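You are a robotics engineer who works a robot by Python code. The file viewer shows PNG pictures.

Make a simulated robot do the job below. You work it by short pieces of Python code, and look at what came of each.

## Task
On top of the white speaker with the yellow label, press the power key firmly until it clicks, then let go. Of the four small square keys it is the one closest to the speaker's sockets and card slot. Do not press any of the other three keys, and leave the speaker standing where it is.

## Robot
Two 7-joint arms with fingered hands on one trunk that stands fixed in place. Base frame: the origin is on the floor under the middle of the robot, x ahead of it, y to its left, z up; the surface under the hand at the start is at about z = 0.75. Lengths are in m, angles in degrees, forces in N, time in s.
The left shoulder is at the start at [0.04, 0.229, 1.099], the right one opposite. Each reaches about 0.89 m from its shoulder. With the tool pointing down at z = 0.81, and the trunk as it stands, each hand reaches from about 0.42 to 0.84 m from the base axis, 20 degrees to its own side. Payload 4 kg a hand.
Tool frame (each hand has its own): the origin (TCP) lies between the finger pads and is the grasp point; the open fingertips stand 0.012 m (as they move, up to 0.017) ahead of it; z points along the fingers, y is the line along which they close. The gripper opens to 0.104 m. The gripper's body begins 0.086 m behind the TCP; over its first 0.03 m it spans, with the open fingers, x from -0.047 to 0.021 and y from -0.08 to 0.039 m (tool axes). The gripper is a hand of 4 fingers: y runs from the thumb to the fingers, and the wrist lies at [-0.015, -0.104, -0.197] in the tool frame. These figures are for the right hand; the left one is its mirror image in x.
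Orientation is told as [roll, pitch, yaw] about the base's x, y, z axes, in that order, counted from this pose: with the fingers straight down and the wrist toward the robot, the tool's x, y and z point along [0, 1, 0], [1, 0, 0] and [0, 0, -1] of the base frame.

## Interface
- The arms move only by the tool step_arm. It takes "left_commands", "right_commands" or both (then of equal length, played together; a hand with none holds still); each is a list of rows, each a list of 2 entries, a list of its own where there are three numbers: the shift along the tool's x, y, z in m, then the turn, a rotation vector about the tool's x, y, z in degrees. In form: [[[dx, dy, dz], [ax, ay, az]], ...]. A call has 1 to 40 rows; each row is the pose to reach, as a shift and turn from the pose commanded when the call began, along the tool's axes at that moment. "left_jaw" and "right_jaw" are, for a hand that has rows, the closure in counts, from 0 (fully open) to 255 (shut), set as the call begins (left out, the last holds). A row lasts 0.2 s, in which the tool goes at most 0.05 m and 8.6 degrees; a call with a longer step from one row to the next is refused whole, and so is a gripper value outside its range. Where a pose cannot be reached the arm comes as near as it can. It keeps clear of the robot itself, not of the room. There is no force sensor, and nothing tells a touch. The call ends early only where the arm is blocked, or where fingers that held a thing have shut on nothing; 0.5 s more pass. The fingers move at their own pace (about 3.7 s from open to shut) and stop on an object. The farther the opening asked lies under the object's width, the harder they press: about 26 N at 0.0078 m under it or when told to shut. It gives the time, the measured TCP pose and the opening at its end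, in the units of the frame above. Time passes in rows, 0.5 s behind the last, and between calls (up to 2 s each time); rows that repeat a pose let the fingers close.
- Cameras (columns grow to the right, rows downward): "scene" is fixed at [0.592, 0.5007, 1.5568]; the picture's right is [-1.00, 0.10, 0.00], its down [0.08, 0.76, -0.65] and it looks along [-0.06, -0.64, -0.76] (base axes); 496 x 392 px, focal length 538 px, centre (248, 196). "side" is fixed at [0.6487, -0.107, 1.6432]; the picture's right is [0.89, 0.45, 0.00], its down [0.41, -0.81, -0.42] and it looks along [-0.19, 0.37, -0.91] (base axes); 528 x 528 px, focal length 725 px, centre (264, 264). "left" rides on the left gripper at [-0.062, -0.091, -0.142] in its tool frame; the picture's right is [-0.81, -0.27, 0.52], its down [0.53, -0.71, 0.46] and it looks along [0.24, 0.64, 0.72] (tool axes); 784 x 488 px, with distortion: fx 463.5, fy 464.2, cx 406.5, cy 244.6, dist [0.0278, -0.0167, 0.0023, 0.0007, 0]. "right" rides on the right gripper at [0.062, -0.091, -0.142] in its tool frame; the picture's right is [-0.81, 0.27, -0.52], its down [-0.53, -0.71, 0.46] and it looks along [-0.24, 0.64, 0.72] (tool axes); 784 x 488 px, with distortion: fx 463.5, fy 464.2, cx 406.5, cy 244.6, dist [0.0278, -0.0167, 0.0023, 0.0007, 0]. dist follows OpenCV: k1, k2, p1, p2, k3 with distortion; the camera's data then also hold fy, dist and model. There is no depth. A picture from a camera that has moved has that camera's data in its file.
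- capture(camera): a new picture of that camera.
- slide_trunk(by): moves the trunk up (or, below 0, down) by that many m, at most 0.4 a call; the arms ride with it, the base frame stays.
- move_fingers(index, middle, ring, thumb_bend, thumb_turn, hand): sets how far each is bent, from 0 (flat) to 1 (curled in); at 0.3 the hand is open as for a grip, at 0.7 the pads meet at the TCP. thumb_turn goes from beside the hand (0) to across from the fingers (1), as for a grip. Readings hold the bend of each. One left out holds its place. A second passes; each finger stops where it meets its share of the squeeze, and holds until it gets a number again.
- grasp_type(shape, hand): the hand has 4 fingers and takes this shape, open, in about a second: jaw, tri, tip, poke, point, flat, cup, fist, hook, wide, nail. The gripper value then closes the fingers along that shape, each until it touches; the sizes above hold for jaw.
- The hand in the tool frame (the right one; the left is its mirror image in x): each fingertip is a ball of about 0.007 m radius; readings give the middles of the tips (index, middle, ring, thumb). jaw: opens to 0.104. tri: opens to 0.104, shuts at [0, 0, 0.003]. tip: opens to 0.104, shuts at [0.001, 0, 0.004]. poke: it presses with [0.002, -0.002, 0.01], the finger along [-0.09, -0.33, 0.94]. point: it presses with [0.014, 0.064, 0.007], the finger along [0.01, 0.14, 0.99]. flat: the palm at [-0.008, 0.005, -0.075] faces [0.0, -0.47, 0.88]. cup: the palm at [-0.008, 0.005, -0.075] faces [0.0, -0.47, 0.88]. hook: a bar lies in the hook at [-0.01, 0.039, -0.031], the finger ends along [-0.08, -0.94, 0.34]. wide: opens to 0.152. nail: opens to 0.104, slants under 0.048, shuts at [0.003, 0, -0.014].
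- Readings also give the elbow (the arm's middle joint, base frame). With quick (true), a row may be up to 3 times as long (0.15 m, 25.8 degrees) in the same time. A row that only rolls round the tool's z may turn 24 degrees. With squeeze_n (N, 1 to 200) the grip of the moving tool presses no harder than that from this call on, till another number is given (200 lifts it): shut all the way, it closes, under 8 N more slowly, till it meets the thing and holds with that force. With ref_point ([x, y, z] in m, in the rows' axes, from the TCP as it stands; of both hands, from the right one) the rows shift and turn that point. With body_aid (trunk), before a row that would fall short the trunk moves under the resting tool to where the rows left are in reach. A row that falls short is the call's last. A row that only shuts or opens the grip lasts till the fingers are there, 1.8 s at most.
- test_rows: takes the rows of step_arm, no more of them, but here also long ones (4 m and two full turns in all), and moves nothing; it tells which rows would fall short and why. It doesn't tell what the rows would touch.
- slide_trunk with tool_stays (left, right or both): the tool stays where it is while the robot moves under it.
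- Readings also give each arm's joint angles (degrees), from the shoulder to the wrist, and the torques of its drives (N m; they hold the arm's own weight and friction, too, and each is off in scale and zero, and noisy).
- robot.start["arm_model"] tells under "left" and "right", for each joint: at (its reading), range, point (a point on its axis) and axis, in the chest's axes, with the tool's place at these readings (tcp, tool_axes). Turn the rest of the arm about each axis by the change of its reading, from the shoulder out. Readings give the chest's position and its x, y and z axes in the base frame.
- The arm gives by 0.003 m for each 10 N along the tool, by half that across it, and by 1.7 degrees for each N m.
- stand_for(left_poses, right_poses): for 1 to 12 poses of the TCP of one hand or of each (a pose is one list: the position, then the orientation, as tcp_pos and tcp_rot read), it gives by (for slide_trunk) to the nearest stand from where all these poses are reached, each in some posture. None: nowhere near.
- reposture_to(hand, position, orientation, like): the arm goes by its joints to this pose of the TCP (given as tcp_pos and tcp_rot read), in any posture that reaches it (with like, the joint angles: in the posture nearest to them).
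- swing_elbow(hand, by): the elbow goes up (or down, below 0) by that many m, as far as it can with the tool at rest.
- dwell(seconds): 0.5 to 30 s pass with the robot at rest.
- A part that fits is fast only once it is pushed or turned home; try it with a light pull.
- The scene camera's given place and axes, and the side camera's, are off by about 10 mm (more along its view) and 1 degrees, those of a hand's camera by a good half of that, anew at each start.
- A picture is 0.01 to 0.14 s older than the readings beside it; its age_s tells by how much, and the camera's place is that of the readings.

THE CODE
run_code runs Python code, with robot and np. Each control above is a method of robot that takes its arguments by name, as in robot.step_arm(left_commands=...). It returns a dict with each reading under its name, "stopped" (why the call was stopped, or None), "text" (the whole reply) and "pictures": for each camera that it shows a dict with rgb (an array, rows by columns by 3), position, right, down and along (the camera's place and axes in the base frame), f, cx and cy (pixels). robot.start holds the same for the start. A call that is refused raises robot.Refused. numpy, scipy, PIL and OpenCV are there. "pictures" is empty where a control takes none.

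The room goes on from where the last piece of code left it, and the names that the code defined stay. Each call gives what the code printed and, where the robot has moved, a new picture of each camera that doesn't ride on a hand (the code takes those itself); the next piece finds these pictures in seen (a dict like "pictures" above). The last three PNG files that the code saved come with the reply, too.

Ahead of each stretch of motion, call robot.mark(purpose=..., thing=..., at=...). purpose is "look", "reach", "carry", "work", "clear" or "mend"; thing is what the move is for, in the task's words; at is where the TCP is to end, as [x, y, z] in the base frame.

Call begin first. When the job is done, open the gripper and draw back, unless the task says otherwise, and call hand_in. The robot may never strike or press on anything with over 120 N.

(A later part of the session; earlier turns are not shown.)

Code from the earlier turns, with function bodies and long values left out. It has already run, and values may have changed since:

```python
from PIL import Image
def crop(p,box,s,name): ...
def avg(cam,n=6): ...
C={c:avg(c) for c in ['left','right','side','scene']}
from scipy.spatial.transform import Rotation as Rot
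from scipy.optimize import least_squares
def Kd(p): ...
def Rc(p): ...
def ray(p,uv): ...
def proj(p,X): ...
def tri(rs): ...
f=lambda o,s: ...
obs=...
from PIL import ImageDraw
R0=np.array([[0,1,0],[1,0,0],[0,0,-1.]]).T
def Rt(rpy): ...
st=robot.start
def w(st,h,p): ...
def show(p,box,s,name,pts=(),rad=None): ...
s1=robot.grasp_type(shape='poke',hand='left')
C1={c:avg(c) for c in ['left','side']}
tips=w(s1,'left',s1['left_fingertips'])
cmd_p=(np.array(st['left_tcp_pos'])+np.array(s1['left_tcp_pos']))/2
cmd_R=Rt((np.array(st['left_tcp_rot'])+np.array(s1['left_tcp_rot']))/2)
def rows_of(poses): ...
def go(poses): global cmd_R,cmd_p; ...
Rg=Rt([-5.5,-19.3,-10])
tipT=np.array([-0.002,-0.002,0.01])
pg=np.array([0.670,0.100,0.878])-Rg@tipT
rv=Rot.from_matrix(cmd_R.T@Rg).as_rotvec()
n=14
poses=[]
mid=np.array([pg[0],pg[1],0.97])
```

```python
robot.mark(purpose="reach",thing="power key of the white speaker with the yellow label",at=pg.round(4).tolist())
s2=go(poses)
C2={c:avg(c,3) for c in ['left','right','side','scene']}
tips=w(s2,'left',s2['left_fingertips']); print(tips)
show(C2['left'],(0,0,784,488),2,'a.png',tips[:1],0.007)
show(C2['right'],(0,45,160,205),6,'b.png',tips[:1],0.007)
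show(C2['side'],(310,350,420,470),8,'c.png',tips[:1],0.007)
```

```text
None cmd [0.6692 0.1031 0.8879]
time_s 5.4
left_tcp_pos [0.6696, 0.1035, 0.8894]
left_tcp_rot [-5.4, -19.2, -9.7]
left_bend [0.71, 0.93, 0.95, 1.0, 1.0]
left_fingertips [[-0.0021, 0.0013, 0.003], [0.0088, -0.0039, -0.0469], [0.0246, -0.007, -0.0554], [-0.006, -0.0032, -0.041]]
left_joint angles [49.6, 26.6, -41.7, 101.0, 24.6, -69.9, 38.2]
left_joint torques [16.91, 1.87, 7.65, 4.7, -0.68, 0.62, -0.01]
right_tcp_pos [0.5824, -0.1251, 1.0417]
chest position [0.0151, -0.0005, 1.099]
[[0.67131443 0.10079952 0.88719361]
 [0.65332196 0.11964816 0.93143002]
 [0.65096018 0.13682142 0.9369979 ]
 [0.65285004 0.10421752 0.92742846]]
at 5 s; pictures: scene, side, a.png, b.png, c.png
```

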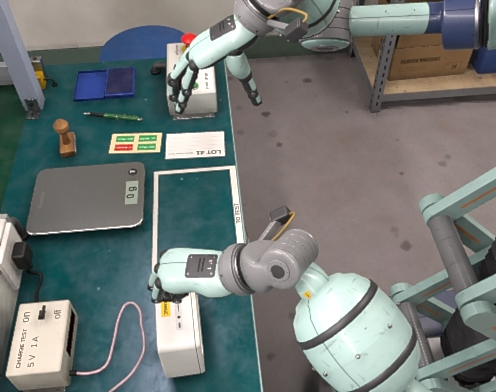

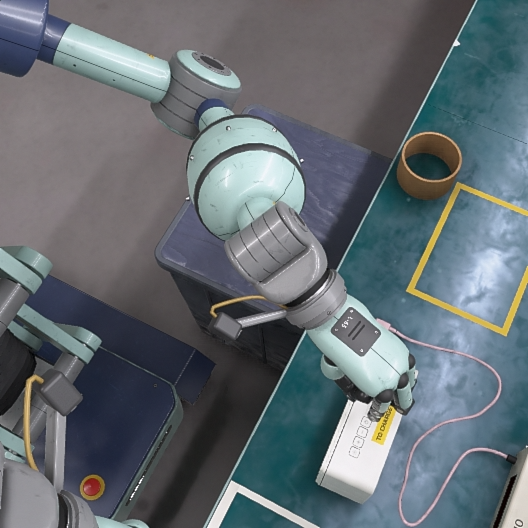

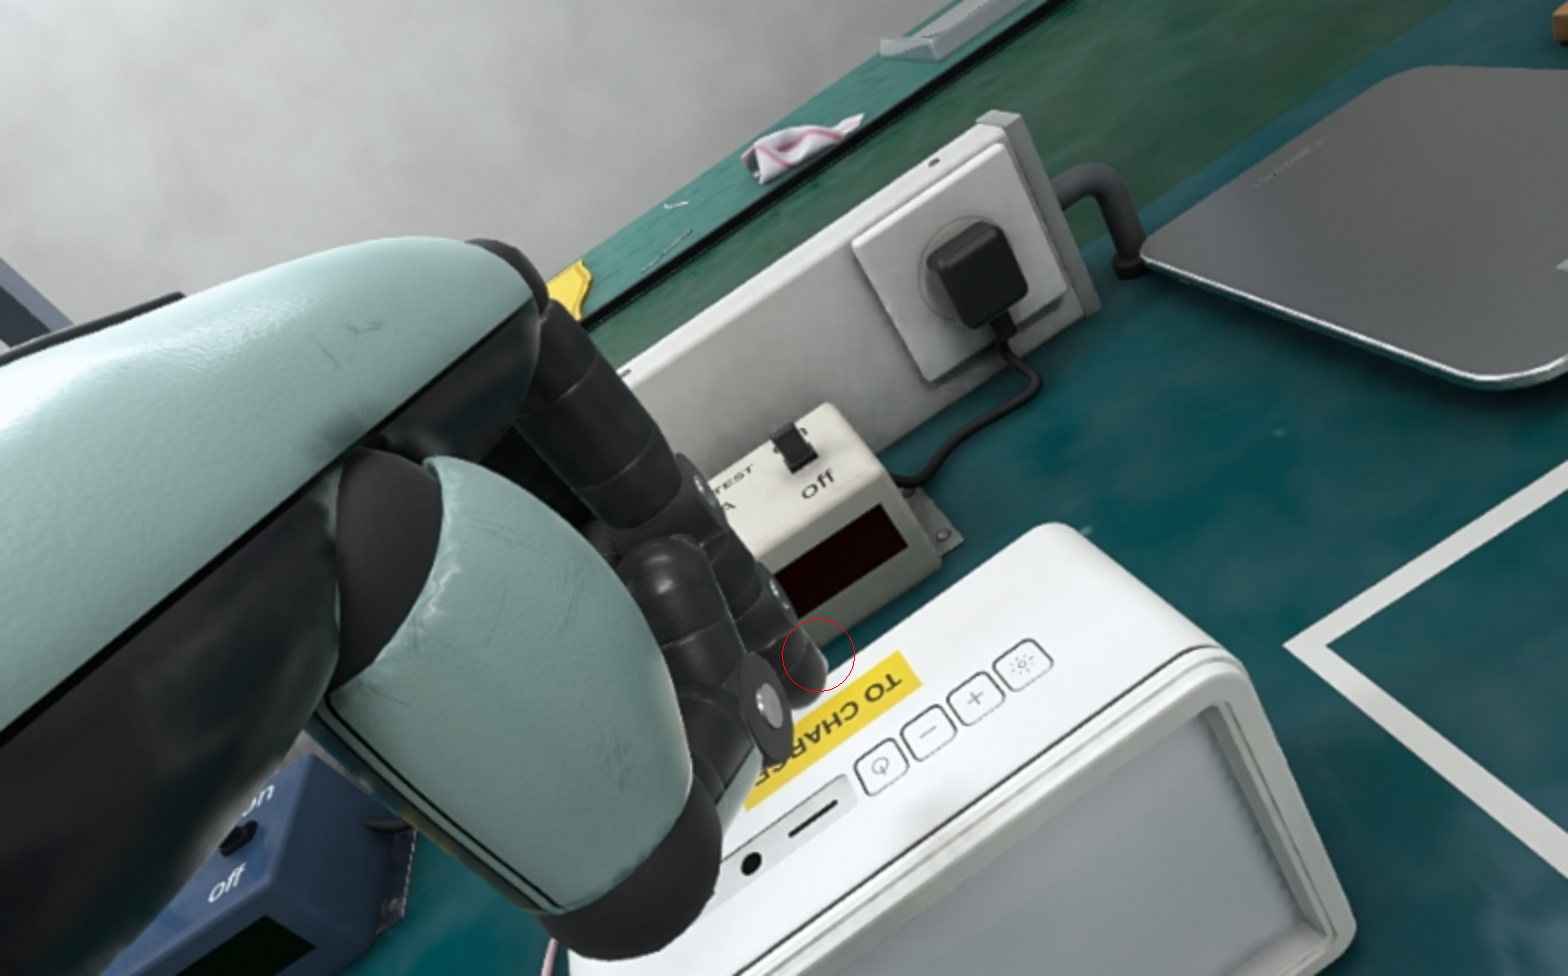

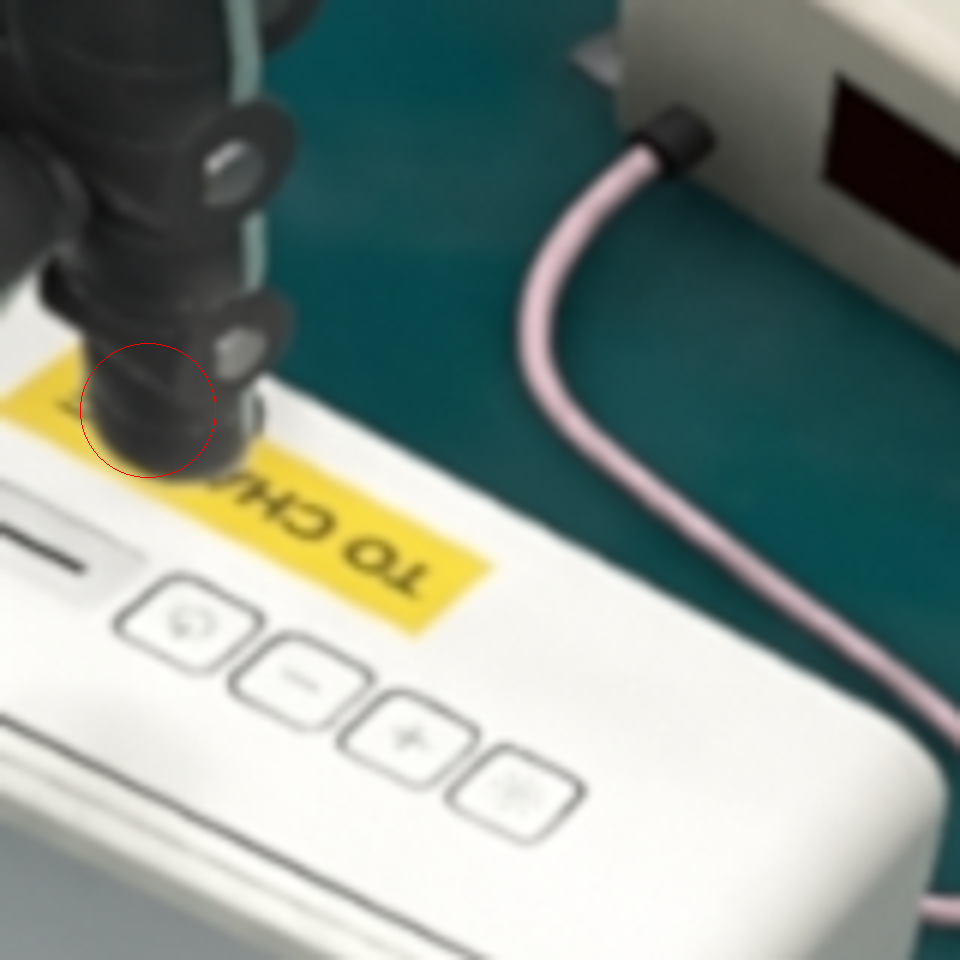

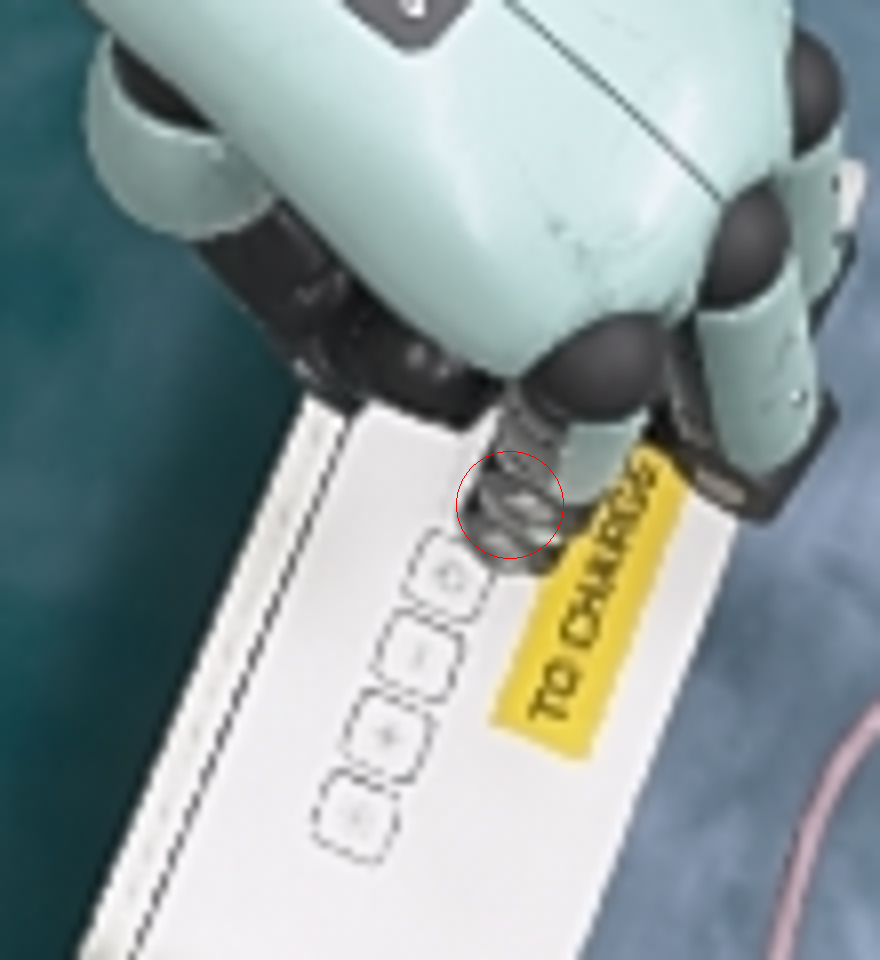

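```python
show(C2['left'],(360,300,540,445),7,'a.png')
show(C2['right'],(0,85,90,175),11,'b.png')
show(C2['scene'],(140,270,210,340),12,'c.png',tips[:1],0.007)
```

```text
at 5 s; pictures: a.png, b.png, c.png
```

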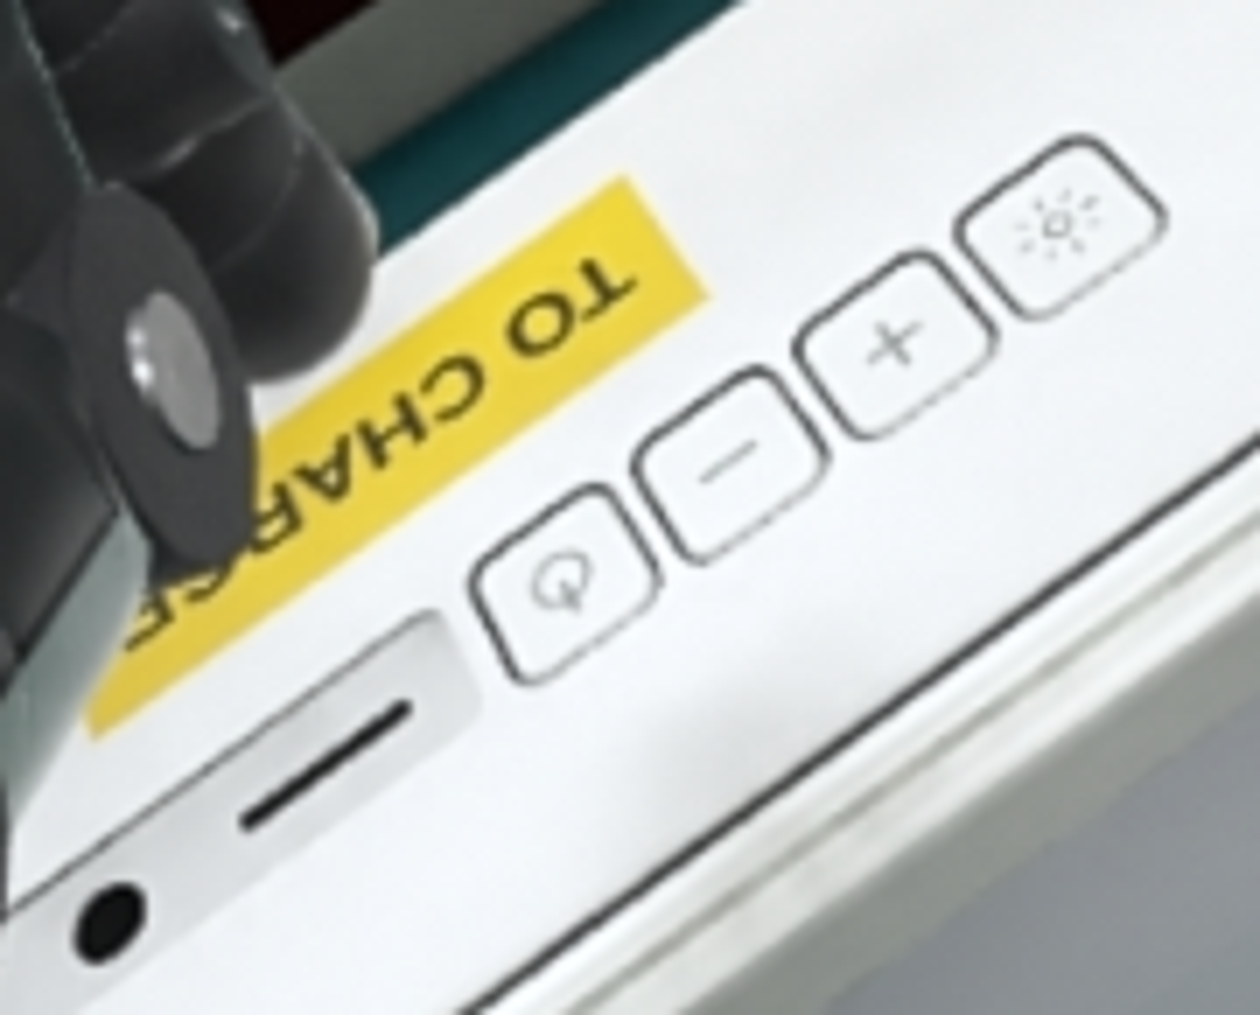

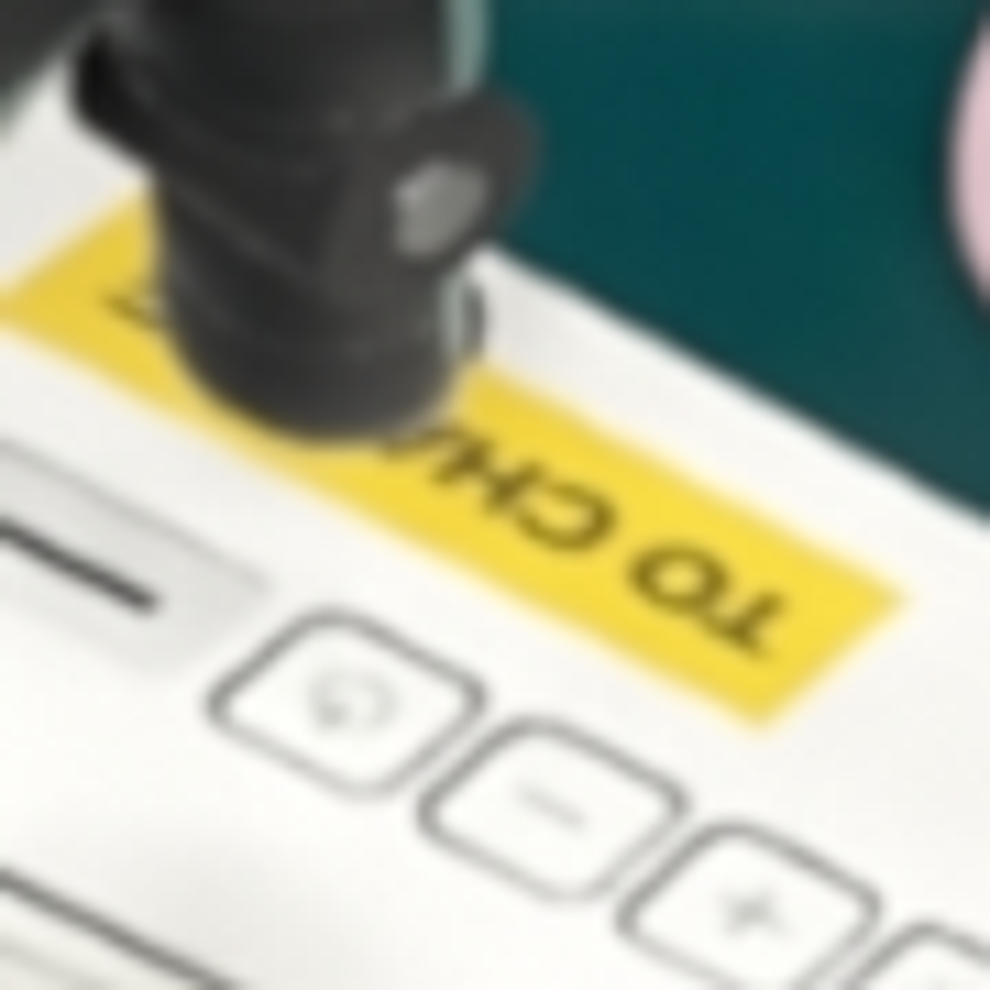

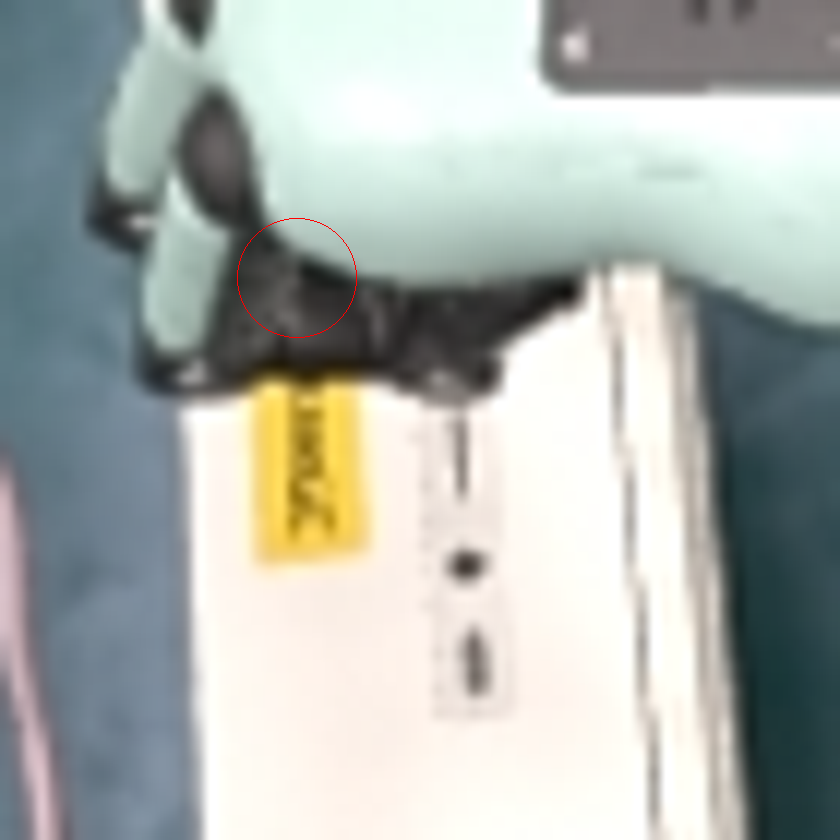

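```python
L2=f((360,300),7);R2=f((0,85),11);H=f((0,0),2);I=f((0,0),1);LJ=f((270,160),6);RJ=f((370,160),6);SJ=f((280,30),6);NJ=f((160,60),8)
views={'left':('left',C['left']),'right':('right',C['right']),'side':('side',C['side']),'scene':('scene',C['scene']),'left2':('left',C2['left'])}
O={k:dict(v) for k,v in obs.items()}
for k,uv in dict(pow=L2(564,583),minus=L2(729,463),plus=L2(894,345),k4=L2(1059,226),jack=L2(110,924),lTn=L2(712,296),lTf=L2(625,172),lEn=L2(94,745),slot=L2(409,705)).items(): O[k]['left2']=uv
top=list(O)
print('right shift',np.array(R2(748,913))-O['plus']['right'],np.array(R2(346,703))-O['pow']['right'])
sh=np.array(R2(748,913))-O['plus']['right']
O['w1']={'left2':H(1283,645),'right':I(202,737-488),'scene':I(152,277)}
O['w2']={'right':I(71,906-488),'side':I(230,481),'scene':I(247,268)}
O['w3']={'right':I(415,860-488),'scene':I(154,172)}
O['y1']={'left':H(1093,633),'side':I(406,291)}
O['y2']={'left':H(985,443),'side':I(507,336)}
O['s1']={'left':H(845,164),'left2':H(851,239)}
O['s2']={'left':H(900,251),'left2':H(929,382)}
O['d1']={'left':H(1302,85),'left2':H(881,503),'right':I(208,591-488)}
O['scr']={'left':H(997,22),'left2':H(934,162),'right':I(371,558-488)}
names=list(O); X0=np.array([tri([ray(views[c][1],uv) for c,uv in O[k].items()])[0] for k in names])
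tl=w(st,'left',st['left_fingertips']);tr=w(st,'right',st['right_fingertips'])
known=[('left',LJ(600,398),tl[0]),('left',LJ(430,515),tl[1]),('left',LJ(233,594),tl[2]),('right',RJ(405,370),tr[0]),('right',RJ(572,490),tr[1]),('right',RJ(770,585),tr[2]),
('side',SJ(122,273),tl[3]),('side',SJ(757,558),tl[0]),('scene',NJ(775,333),tr[3]),('scene',NJ(148,400),tr[0])]
outl=[('left2',L2(*q)) for q in [(262,384),(300,374),(335,348),(360,313),(374,265)]]+[('right',np.array(R2(*q))-sh) for q in [(165,310),(195,372),(255,425),(335,447),(410,427),(455,380)]]
cams=['left','right','side','scene'];vn=list(views)
def adj(p,e):
    q=dict(p);Rm=Rc(p);u,_,vt=np.linalg.svd(Rm);Rm=u@vt
    q['position']=p['position']+Rm@e[:3];Rn=Rm@Rot.from_rotvec(e[3:]).as_matrix();q['right'],q['down'],q['along']=Rn.T;return q
def unpack(x):
    E=x[:24].reshape(4,6);V=x[24:24+6*len(vn)].reshape(-1,6);X=x[24+6*len(vn):-3].reshape(-1,3)
    return E,V,X,x[-3:],{v:adj(views[v][1],E[cams.index(views[v][0])]+V[i]) for i,v in enumerate(vn)}
def res(x):
    E,V,X,T,Q=unpack(x);r=[]
    for i,c in enumerate(cams):
        k=.55 if i<2 else 1; r+=list(E[i,:3]/(0.008*k))+list(E[i,3:]/(np.radians(.8)*k))
    r+=list((V[:,:3]/0.0007).ravel())+list((V[:,3:]/np.radians(.12)).ravel())
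    for k,Xk in zip(names,X):
        for v,uv in O[k].items(): r+=list((proj(Q[v],Xk)[0]-uv)/(0.4 if k in top else 0.9))
    z=X[:len(top),2]; r+=[(a-z[:4].mean())/(0.001 if k in('jack','slot') else 0.0003) for k,a in zip(top,z)]
    for v,uv,Xk in known:
        o,d=ray(Q[v],uv); r+=list(np.cross(Xk-o,d)/0.0012)
    for v,uv in outl:
        o,d=ray(Q[v],uv); r.append((np.linalg.norm(np.cross(T-o,d))-0.007)/0.0004)
    r+=list((T-tips[0])/0.001)
    return np.array(r)
sol=least_squares(res,np.r_[np.zeros(24+6*len(vn)),X0.ravel(),tips[0]],loss='soft_l1',x_scale=0.001)
E,V,X,T,Q=unpack(sol.x)
print(sol.cost,len(sol.fun),np.abs(sol.fun).max());print((E[:,:3]*1000).round(1),np.degrees(E[:,3:]).round(2))
for k,Xk in zip(names,X):print(k,Xk.round(4))
print('T',T.round(4),'key-T',(X[0]-T).round(4)); print(sol.fun[-14:].round(1))
```

```text
right shift [-0.88888889 -1.11111111] [-0.76767677 -1.2020202 ]
500.9866213487074 238 153.9009235662184
[[  4.9  -3.1   2.1]
 [ -3.3  -0.3  -3.6]
 [  3.   -4.1  -1.8]
 [  4.    0.8 -21.5]] [[-0.23  0.09 -0.62]
 [-0.14  0.23 -0.05]
 [-0.06 -0.33  0.04]
 [-0.04 -0.78  0.03]]
pow [0.6663 0.0982 0.8581]
minus [0.667  0.0865 0.8581]
plus [0.6676 0.0748 0.858 ]
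k4 [0.6681 0.0631 0.8581]
jack [0.6646 0.1305 0.8573]
lTn [0.679  0.0825 0.8581]
lTf [0.6928 0.0833 0.8582]
lEn [0.6765 0.1284 0.8579]
lEf [0.6903 0.1291 0.8582]
slot [0.6657 0.1094 0.8574]
w1 [ 0.725  -0.0123  0.7475]
w2 [ 0.5526 -0.013   0.7514]
w3 [ 0.7265 -0.2733  0.7451]
y1 [0.645  0.3091 0.7524]
y2 [0.7853 0.3095 0.7527]
s1 [0.5151 0.2737 1.1462]
s2 [0.2933 0.1087 1.1237]
d1 [0.8448 0.0644 0.7967]
scr [ 2.2235 -0.072   0.067 ]
T [0.6707 0.1013 0.8871] key-T [-0.0044 -0.0031 -0.029 ]
[-0.3  0.1  0.2  0.3  0.5 -0.2 -0.5  0.2  0.3 -0.8 -1.6 -0.6  0.5 -0.1]
at 5 s; pictures: none, as the robot has not moved
```

```python
for k in('s1','s2'):O.pop(k)
O['scr'].pop('left')
names=list(O); X0=np.array([tri([ray(views[c][1],uv) for c,uv in O[k].items()])[0] for k in names])
sol=least_squares(res,np.r_[np.zeros(24+6*len(vn)),X0.ravel(),tips[0]],loss='soft_l1',x_scale=0.001)
E,V,X,T,Q=unpack(sol.x)
print(sol.cost,len(sol.fun),np.abs(sol.fun).max());print((E[:,:3]*1000).round(1),np.degrees(E[:,3:]).round(2))
for k,Xk in zip(names,X):print(k,Xk.round(4))
print('T',T.round(4),'key-T',(X[0]-T).round(4)); print(sol.fun[-14:].round(1))
cov=np.linalg.inv(sol.jac.T@sol.jac);A=np.zeros((3,len(sol.x)));i0=24+6*len(vn);A[:,i0:i0+3]=np.eye(3);A[:,-3:]=-np.eye(3);print(np.sqrt(np.diag(A@cov@A.T)))
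```

```text
14.579785626381142 228 2.5206062718159865
[[  4.8  -2.    1.7]
 [ -1.1  -1.   -1.6]
 [  1.8  -3.4  -1.7]
 [  0.7   1.7 -20.2]] [[ 0.08  0.16 -0.57]
 [-0.25 -0.2  -0.06]
 [ 0.01 -0.26  0.13]
 [ 0.03 -0.54  0.04]]
pow [0.6658 0.0979 0.8586]
minus [0.6665 0.0862 0.8585]
plus [0.6671 0.0746 0.8585]
k4 [0.6676 0.0629 0.8585]
jack [0.6643 0.1302 0.8578]
lTn [0.6785 0.0822 0.8586]
lTf [0.6923 0.083  0.8587]
lEn [0.6762 0.128  0.8584]
lEf [0.6898 0.1288 0.8588]
slot [0.6653 0.1091 0.8579]
w1 [ 0.7228 -0.0121  0.7505]
w2 [ 0.5521 -0.0129  0.7526]
w3 [ 0.7236 -0.2696  0.7488]
y1 [0.645  0.3087 0.7536]
y2 [0.7852 0.3087 0.7542]
d1 [0.8423 0.0639 0.7989]
scr [ 0.9706 -0.051   0.8611]
T [0.6707 0.1012 0.887 ] key-T [-0.0049 -0.0033 -0.0285]
[-0.2  0.1  0.2  0.3  0.5 -0.3 -0.5  0.2  0.3 -0.8 -1.5 -0.6  0.4 -0.1]
[0.00065169 0.00043476 0.00075966]
at 5 s; pictures: none, as the robot has not moved
```

```python
d=X[0]+[0,0,0.007+0.004]-T; p0=cmd_p.copy()
robot.mark(purpose="reach",thing="power key of the white speaker with the yellow label",at=(p0+d).round(4).tolist())
s3=go([(p0+d*np.array([a,a,b]),cmd_R) for a,b in[(.5,.3),(.9,.72),(1,1)]])
C3={c:avg(c,3) for c in ['left','right','side']}
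t3=w(s3,'left',s3['left_fingertips'])[0];print(t3,T+d)
q=adj(C3['left'],E[0]);show(q,(360,300,540,445),7,'a.png',[X[0],X[1],X[2],X[3]])
show(C3['right'],(0,85,90,175),11,'b.png')
show(C3['side'],(310,350,420,470),8,'c.png')
```

```text
None cmd [0.6643 0.0999 0.8704]
time_s 6.5
left_tcp_pos [0.6625, 0.1009, 0.8709]
left_tcp_rot [-5.4, -19.2, -9.8]
left_bend [0.71, 0.93, 0.95, 1.0, 1.0]
left_fingertips [[-0.0021, 0.0013, 0.003], [0.0088, -0.0039, -0.0469], [0.0246, -0.007, -0.0554], [-0.006, -0.0032, -0.041]]
left_joint angles [47.3, 26.6, -42.2, 101.7, 22.7, -68.7, 39.1]
left_joint torques [16.95, 1.14, 6.72, 3.72, -0.56, 0.76, -0.17]
right_tcp_pos [0.5824, -0.1251, 1.0417]
chest position [0.0151, -0.0005, 1.099]
[0.66420971 0.09819654 0.86869361] [0.66582523 0.09789887 0.86956065]
at 6 s; pictures: scene, side, a.png, b.png, c.png
```

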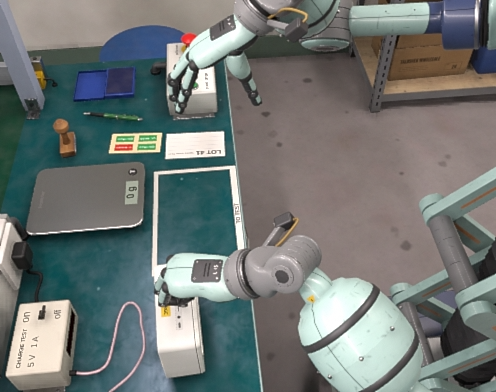

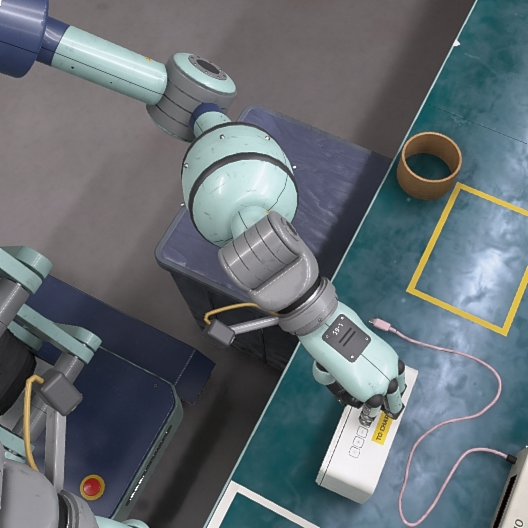

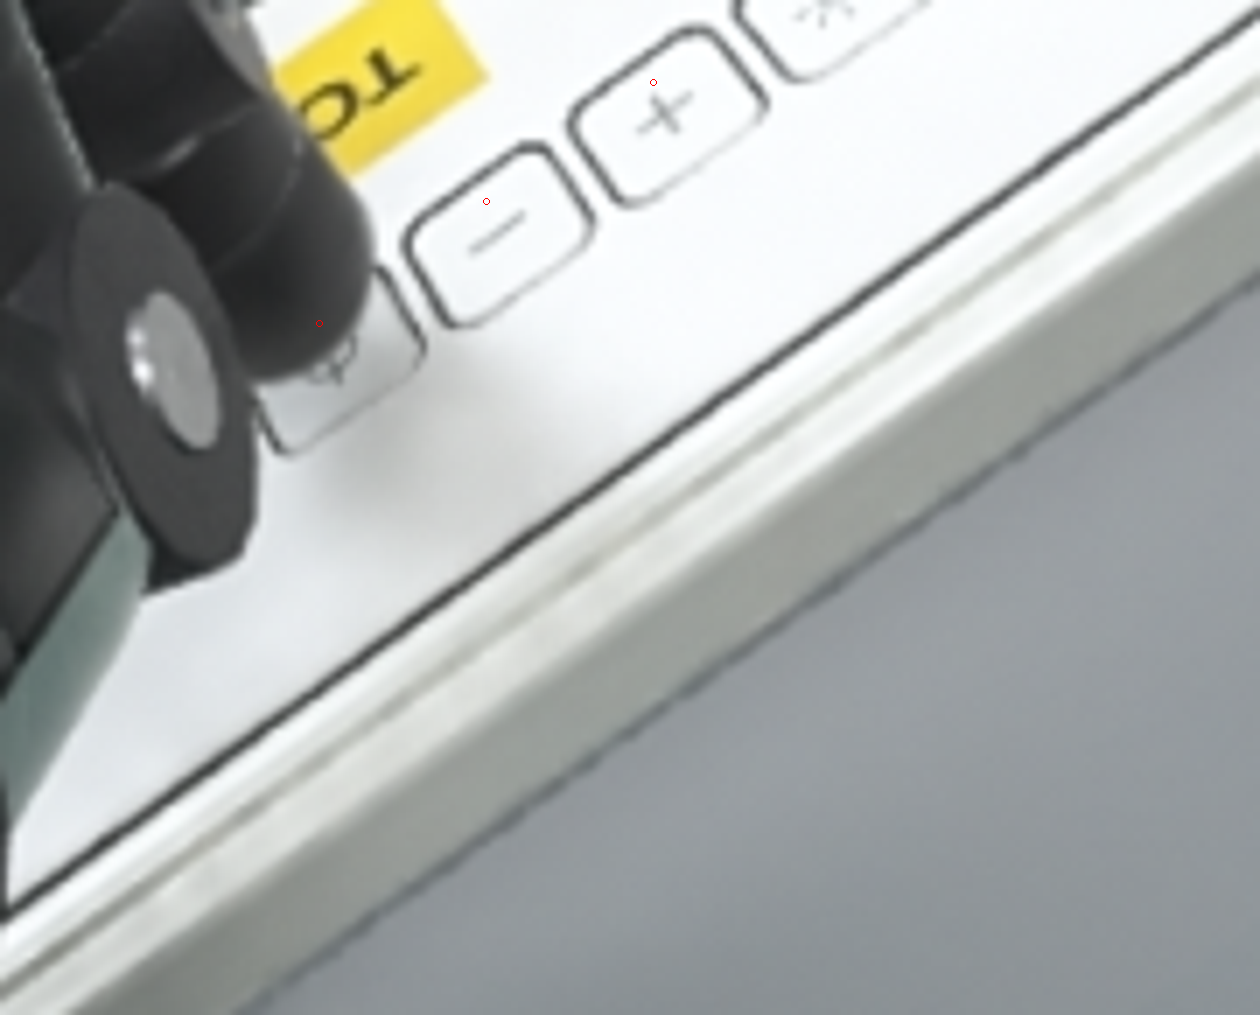

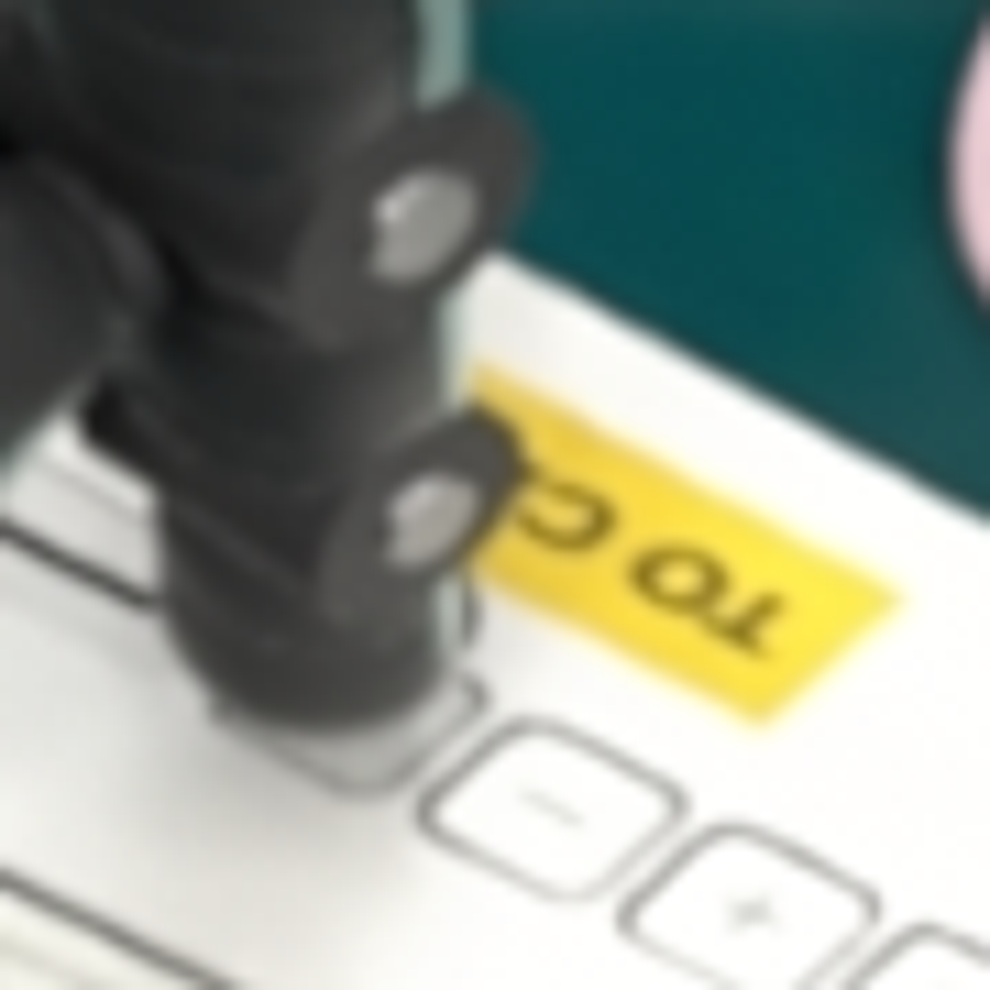

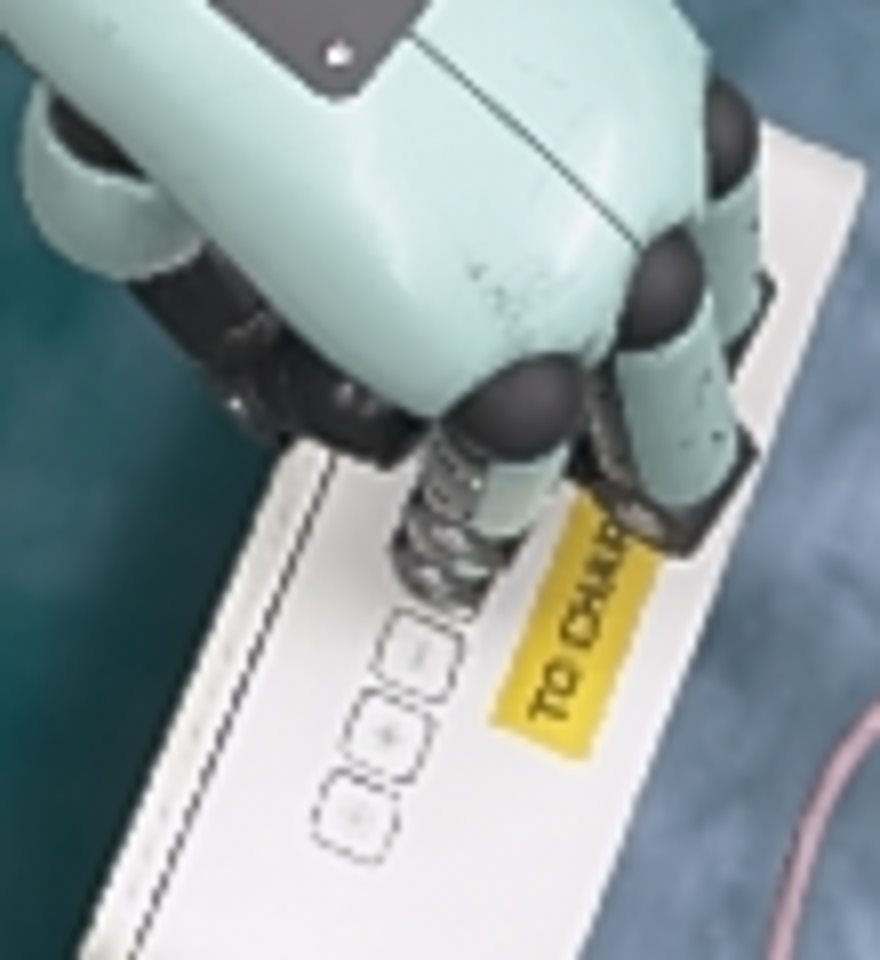

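```python
Xn=dict(zip(names,X))
def locate(lo,ro):
    def r(x):
        q=adj(Q['left2'],np.r_[0,0,0,x[3:]]); Tc=(T-Q['left2']['position'])@Rc(Q['left2']); q['position']=x[:3]-Rc(q)@Tc
        o=[]
        for k,uv in lo.items(): o+=list((proj(q,Xn[k])[0]-L2(*uv))/.4)
        for u in ro:
            oo,dd=ray(Q['right'],np.array(R2(*u))-sh); o.append((np.linalg.norm(np.cross(x[:3]-oo,dd))-0.007)/0.0004)
        return np.r_[o,x[3:]/np.radians(.15)]
    s=least_squares(r,np.r_[T+d,0,0,0],x_scale=0.001); print('tip-key mm',((s.x[:3]-X[0])*1000).round(2),np.degrees(s.x[3:]).round(2),s.fun.round(1)); return s.x[:3]
T3=locate(dict(minus=(498,234),plus=(666,116),lTn=(492,76)),[(165,600),(195,668),(255,720),(325,737),(400,719),(445,670)])
show(C3['left'],(0,0,784,488),2,'a.png')
```

```text
tip-key mm [-1.42 -0.11 10.46] [-0.02  0.01 -0.01] [-0.1 -0.   0.1 -0.7  0.3  0.8 -0.6 -0.8  0.3  0.4 -0.3 -1.4 -0.1  0.1
 -0.1]
at 6 s; pictures: a.png
```

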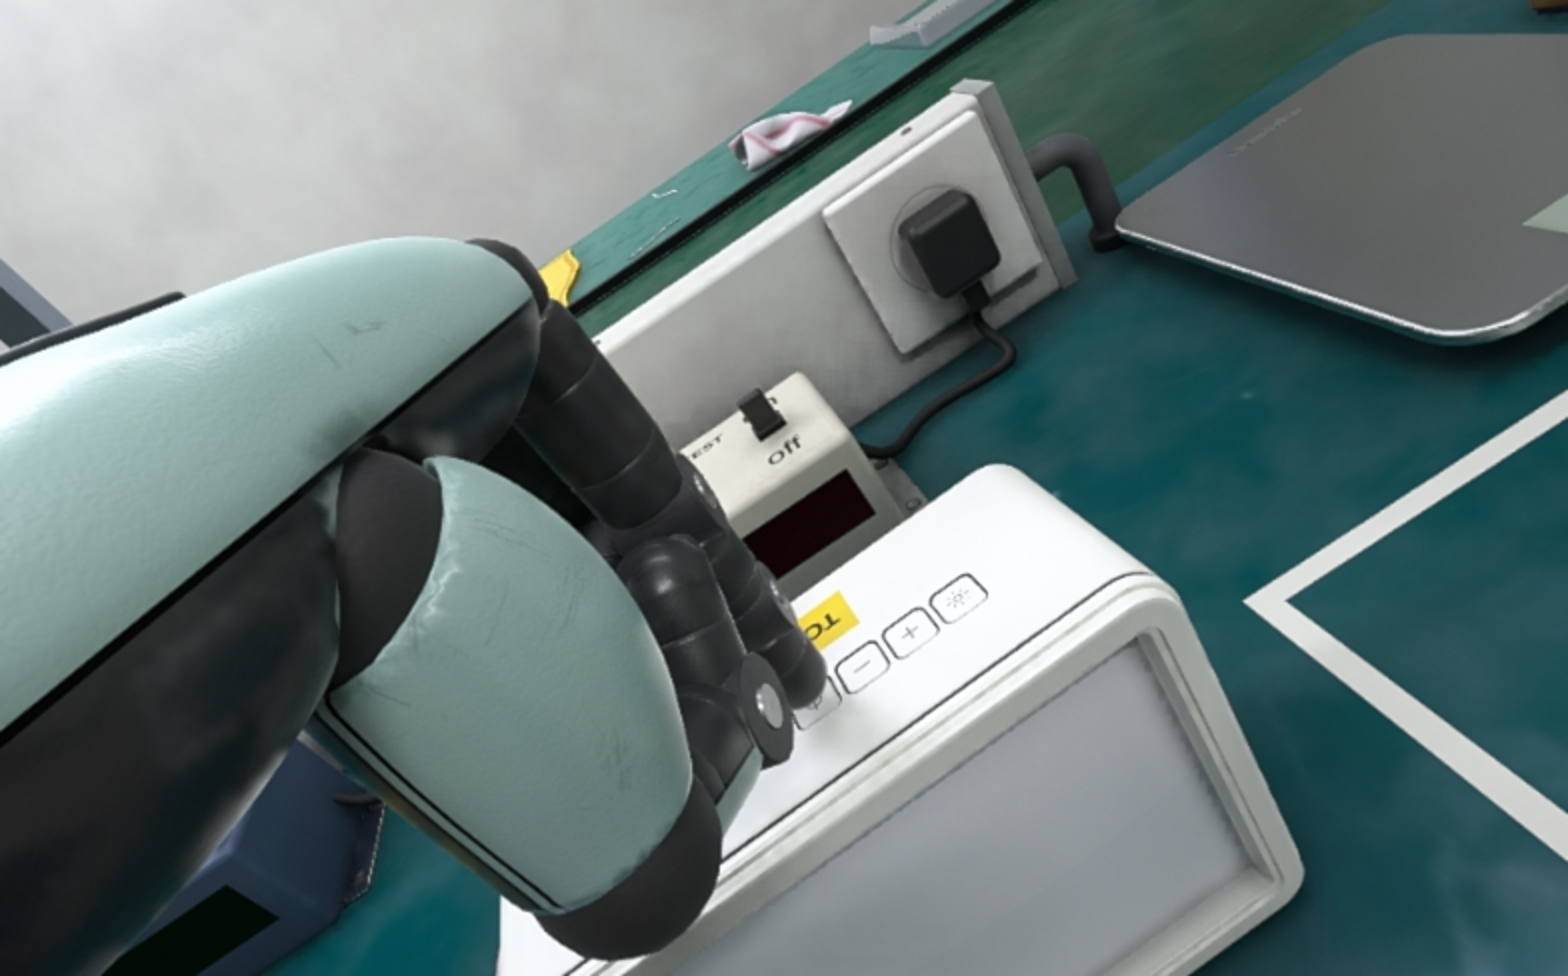

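```python
p0=cmd_p.copy()
way=[[0.001,0.0001,-0.0018],[0.0013,0.0002,-0.0036],[0.0013,0.0002,-0.0056],[0.0013,0.0002,-0.0076],[0.0013,0.0002,-0.0092]]
robot.mark(purpose="work",thing="power key of the white speaker with the yellow label",at=(p0+way[-1]).round(4).tolist())
s4=go([(p0+np.array(a),cmd_R) for a in way])
C4={c:avg(c,2) for c in ['left','right','side']}
print(w(s4,'left',s4['left_fingertips'])[0])
show(C4['left'],(360,270,540,415),7,'a.png')
show(C4['right'],(0,85,90,175),11,'b.png')
show(C4['left'],(0,0,784,488),2,'c.png')
def jac(s):
    m=st['arm_model']['left'];pts=np.array(m['point']);ax=np.array(m['axis']);t=np.array(m['tcp'])
    for i in range(7):
        Rr=Rot.from_rotvec(ax[i]*np.radians(s['left_joint angles'][i]-m['at'][i]))
        pts[i+1:]=pts[i]+(pts[i+1:]-pts[i])@Rr.as_matrix().T;ax[i+1:]=ax[i+1:]@Rr.as_matrix().T;t=pts[i]+Rr.apply(t-pts[i])
    return np.cross(ax,t-pts)
J=jac(s4);dt=np.array(s4['left_joint torques'])-s3['left_joint torques'];print(J[:,2].round(2),dt.round(2),np.linalg.lstsq(J,dt,rcond=None)[0])
```

```text
None cmd [0.6656 0.1001 0.8612]
time_s 7.7
left_tcp_pos [0.6651, 0.1012, 0.8648]
left_tcp_rot [-5.4, -19.5, -9.6]
left_bend [0.71, 0.93, 0.95, 1.0, 1.0]
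left_fingertips [[-0.0018, 0.0, 0.0036], [0.0088, -0.0039, -0.0469], [0.0246, -0.007, -0.0554], [-0.006, -0.0032, -0.041]]
left_joint angles [46.8, 26.4, -42.3, 100.9, 22.1, -67.4, 39.0]
left_joint torques [14.17, 2.07, 5.61, 3.32, -0.38, 0.24, -0.13]
right_tcp_pos [0.5821, -0.1252, 1.0419]
chest position [0.0146, -0.0006, 1.099]
[0.66586851 0.09890895 0.86158123]
[ 0.62 -0.09  0.36  0.3  -0.07  0.15  0.02] [-2.78  0.93 -1.11 -0.4   0.18 -0.52  0.04] [-3.78688681  1.64021759 -2.71102954]
at 8 s; pictures: scene, side, a.png, b.png, c.png
```

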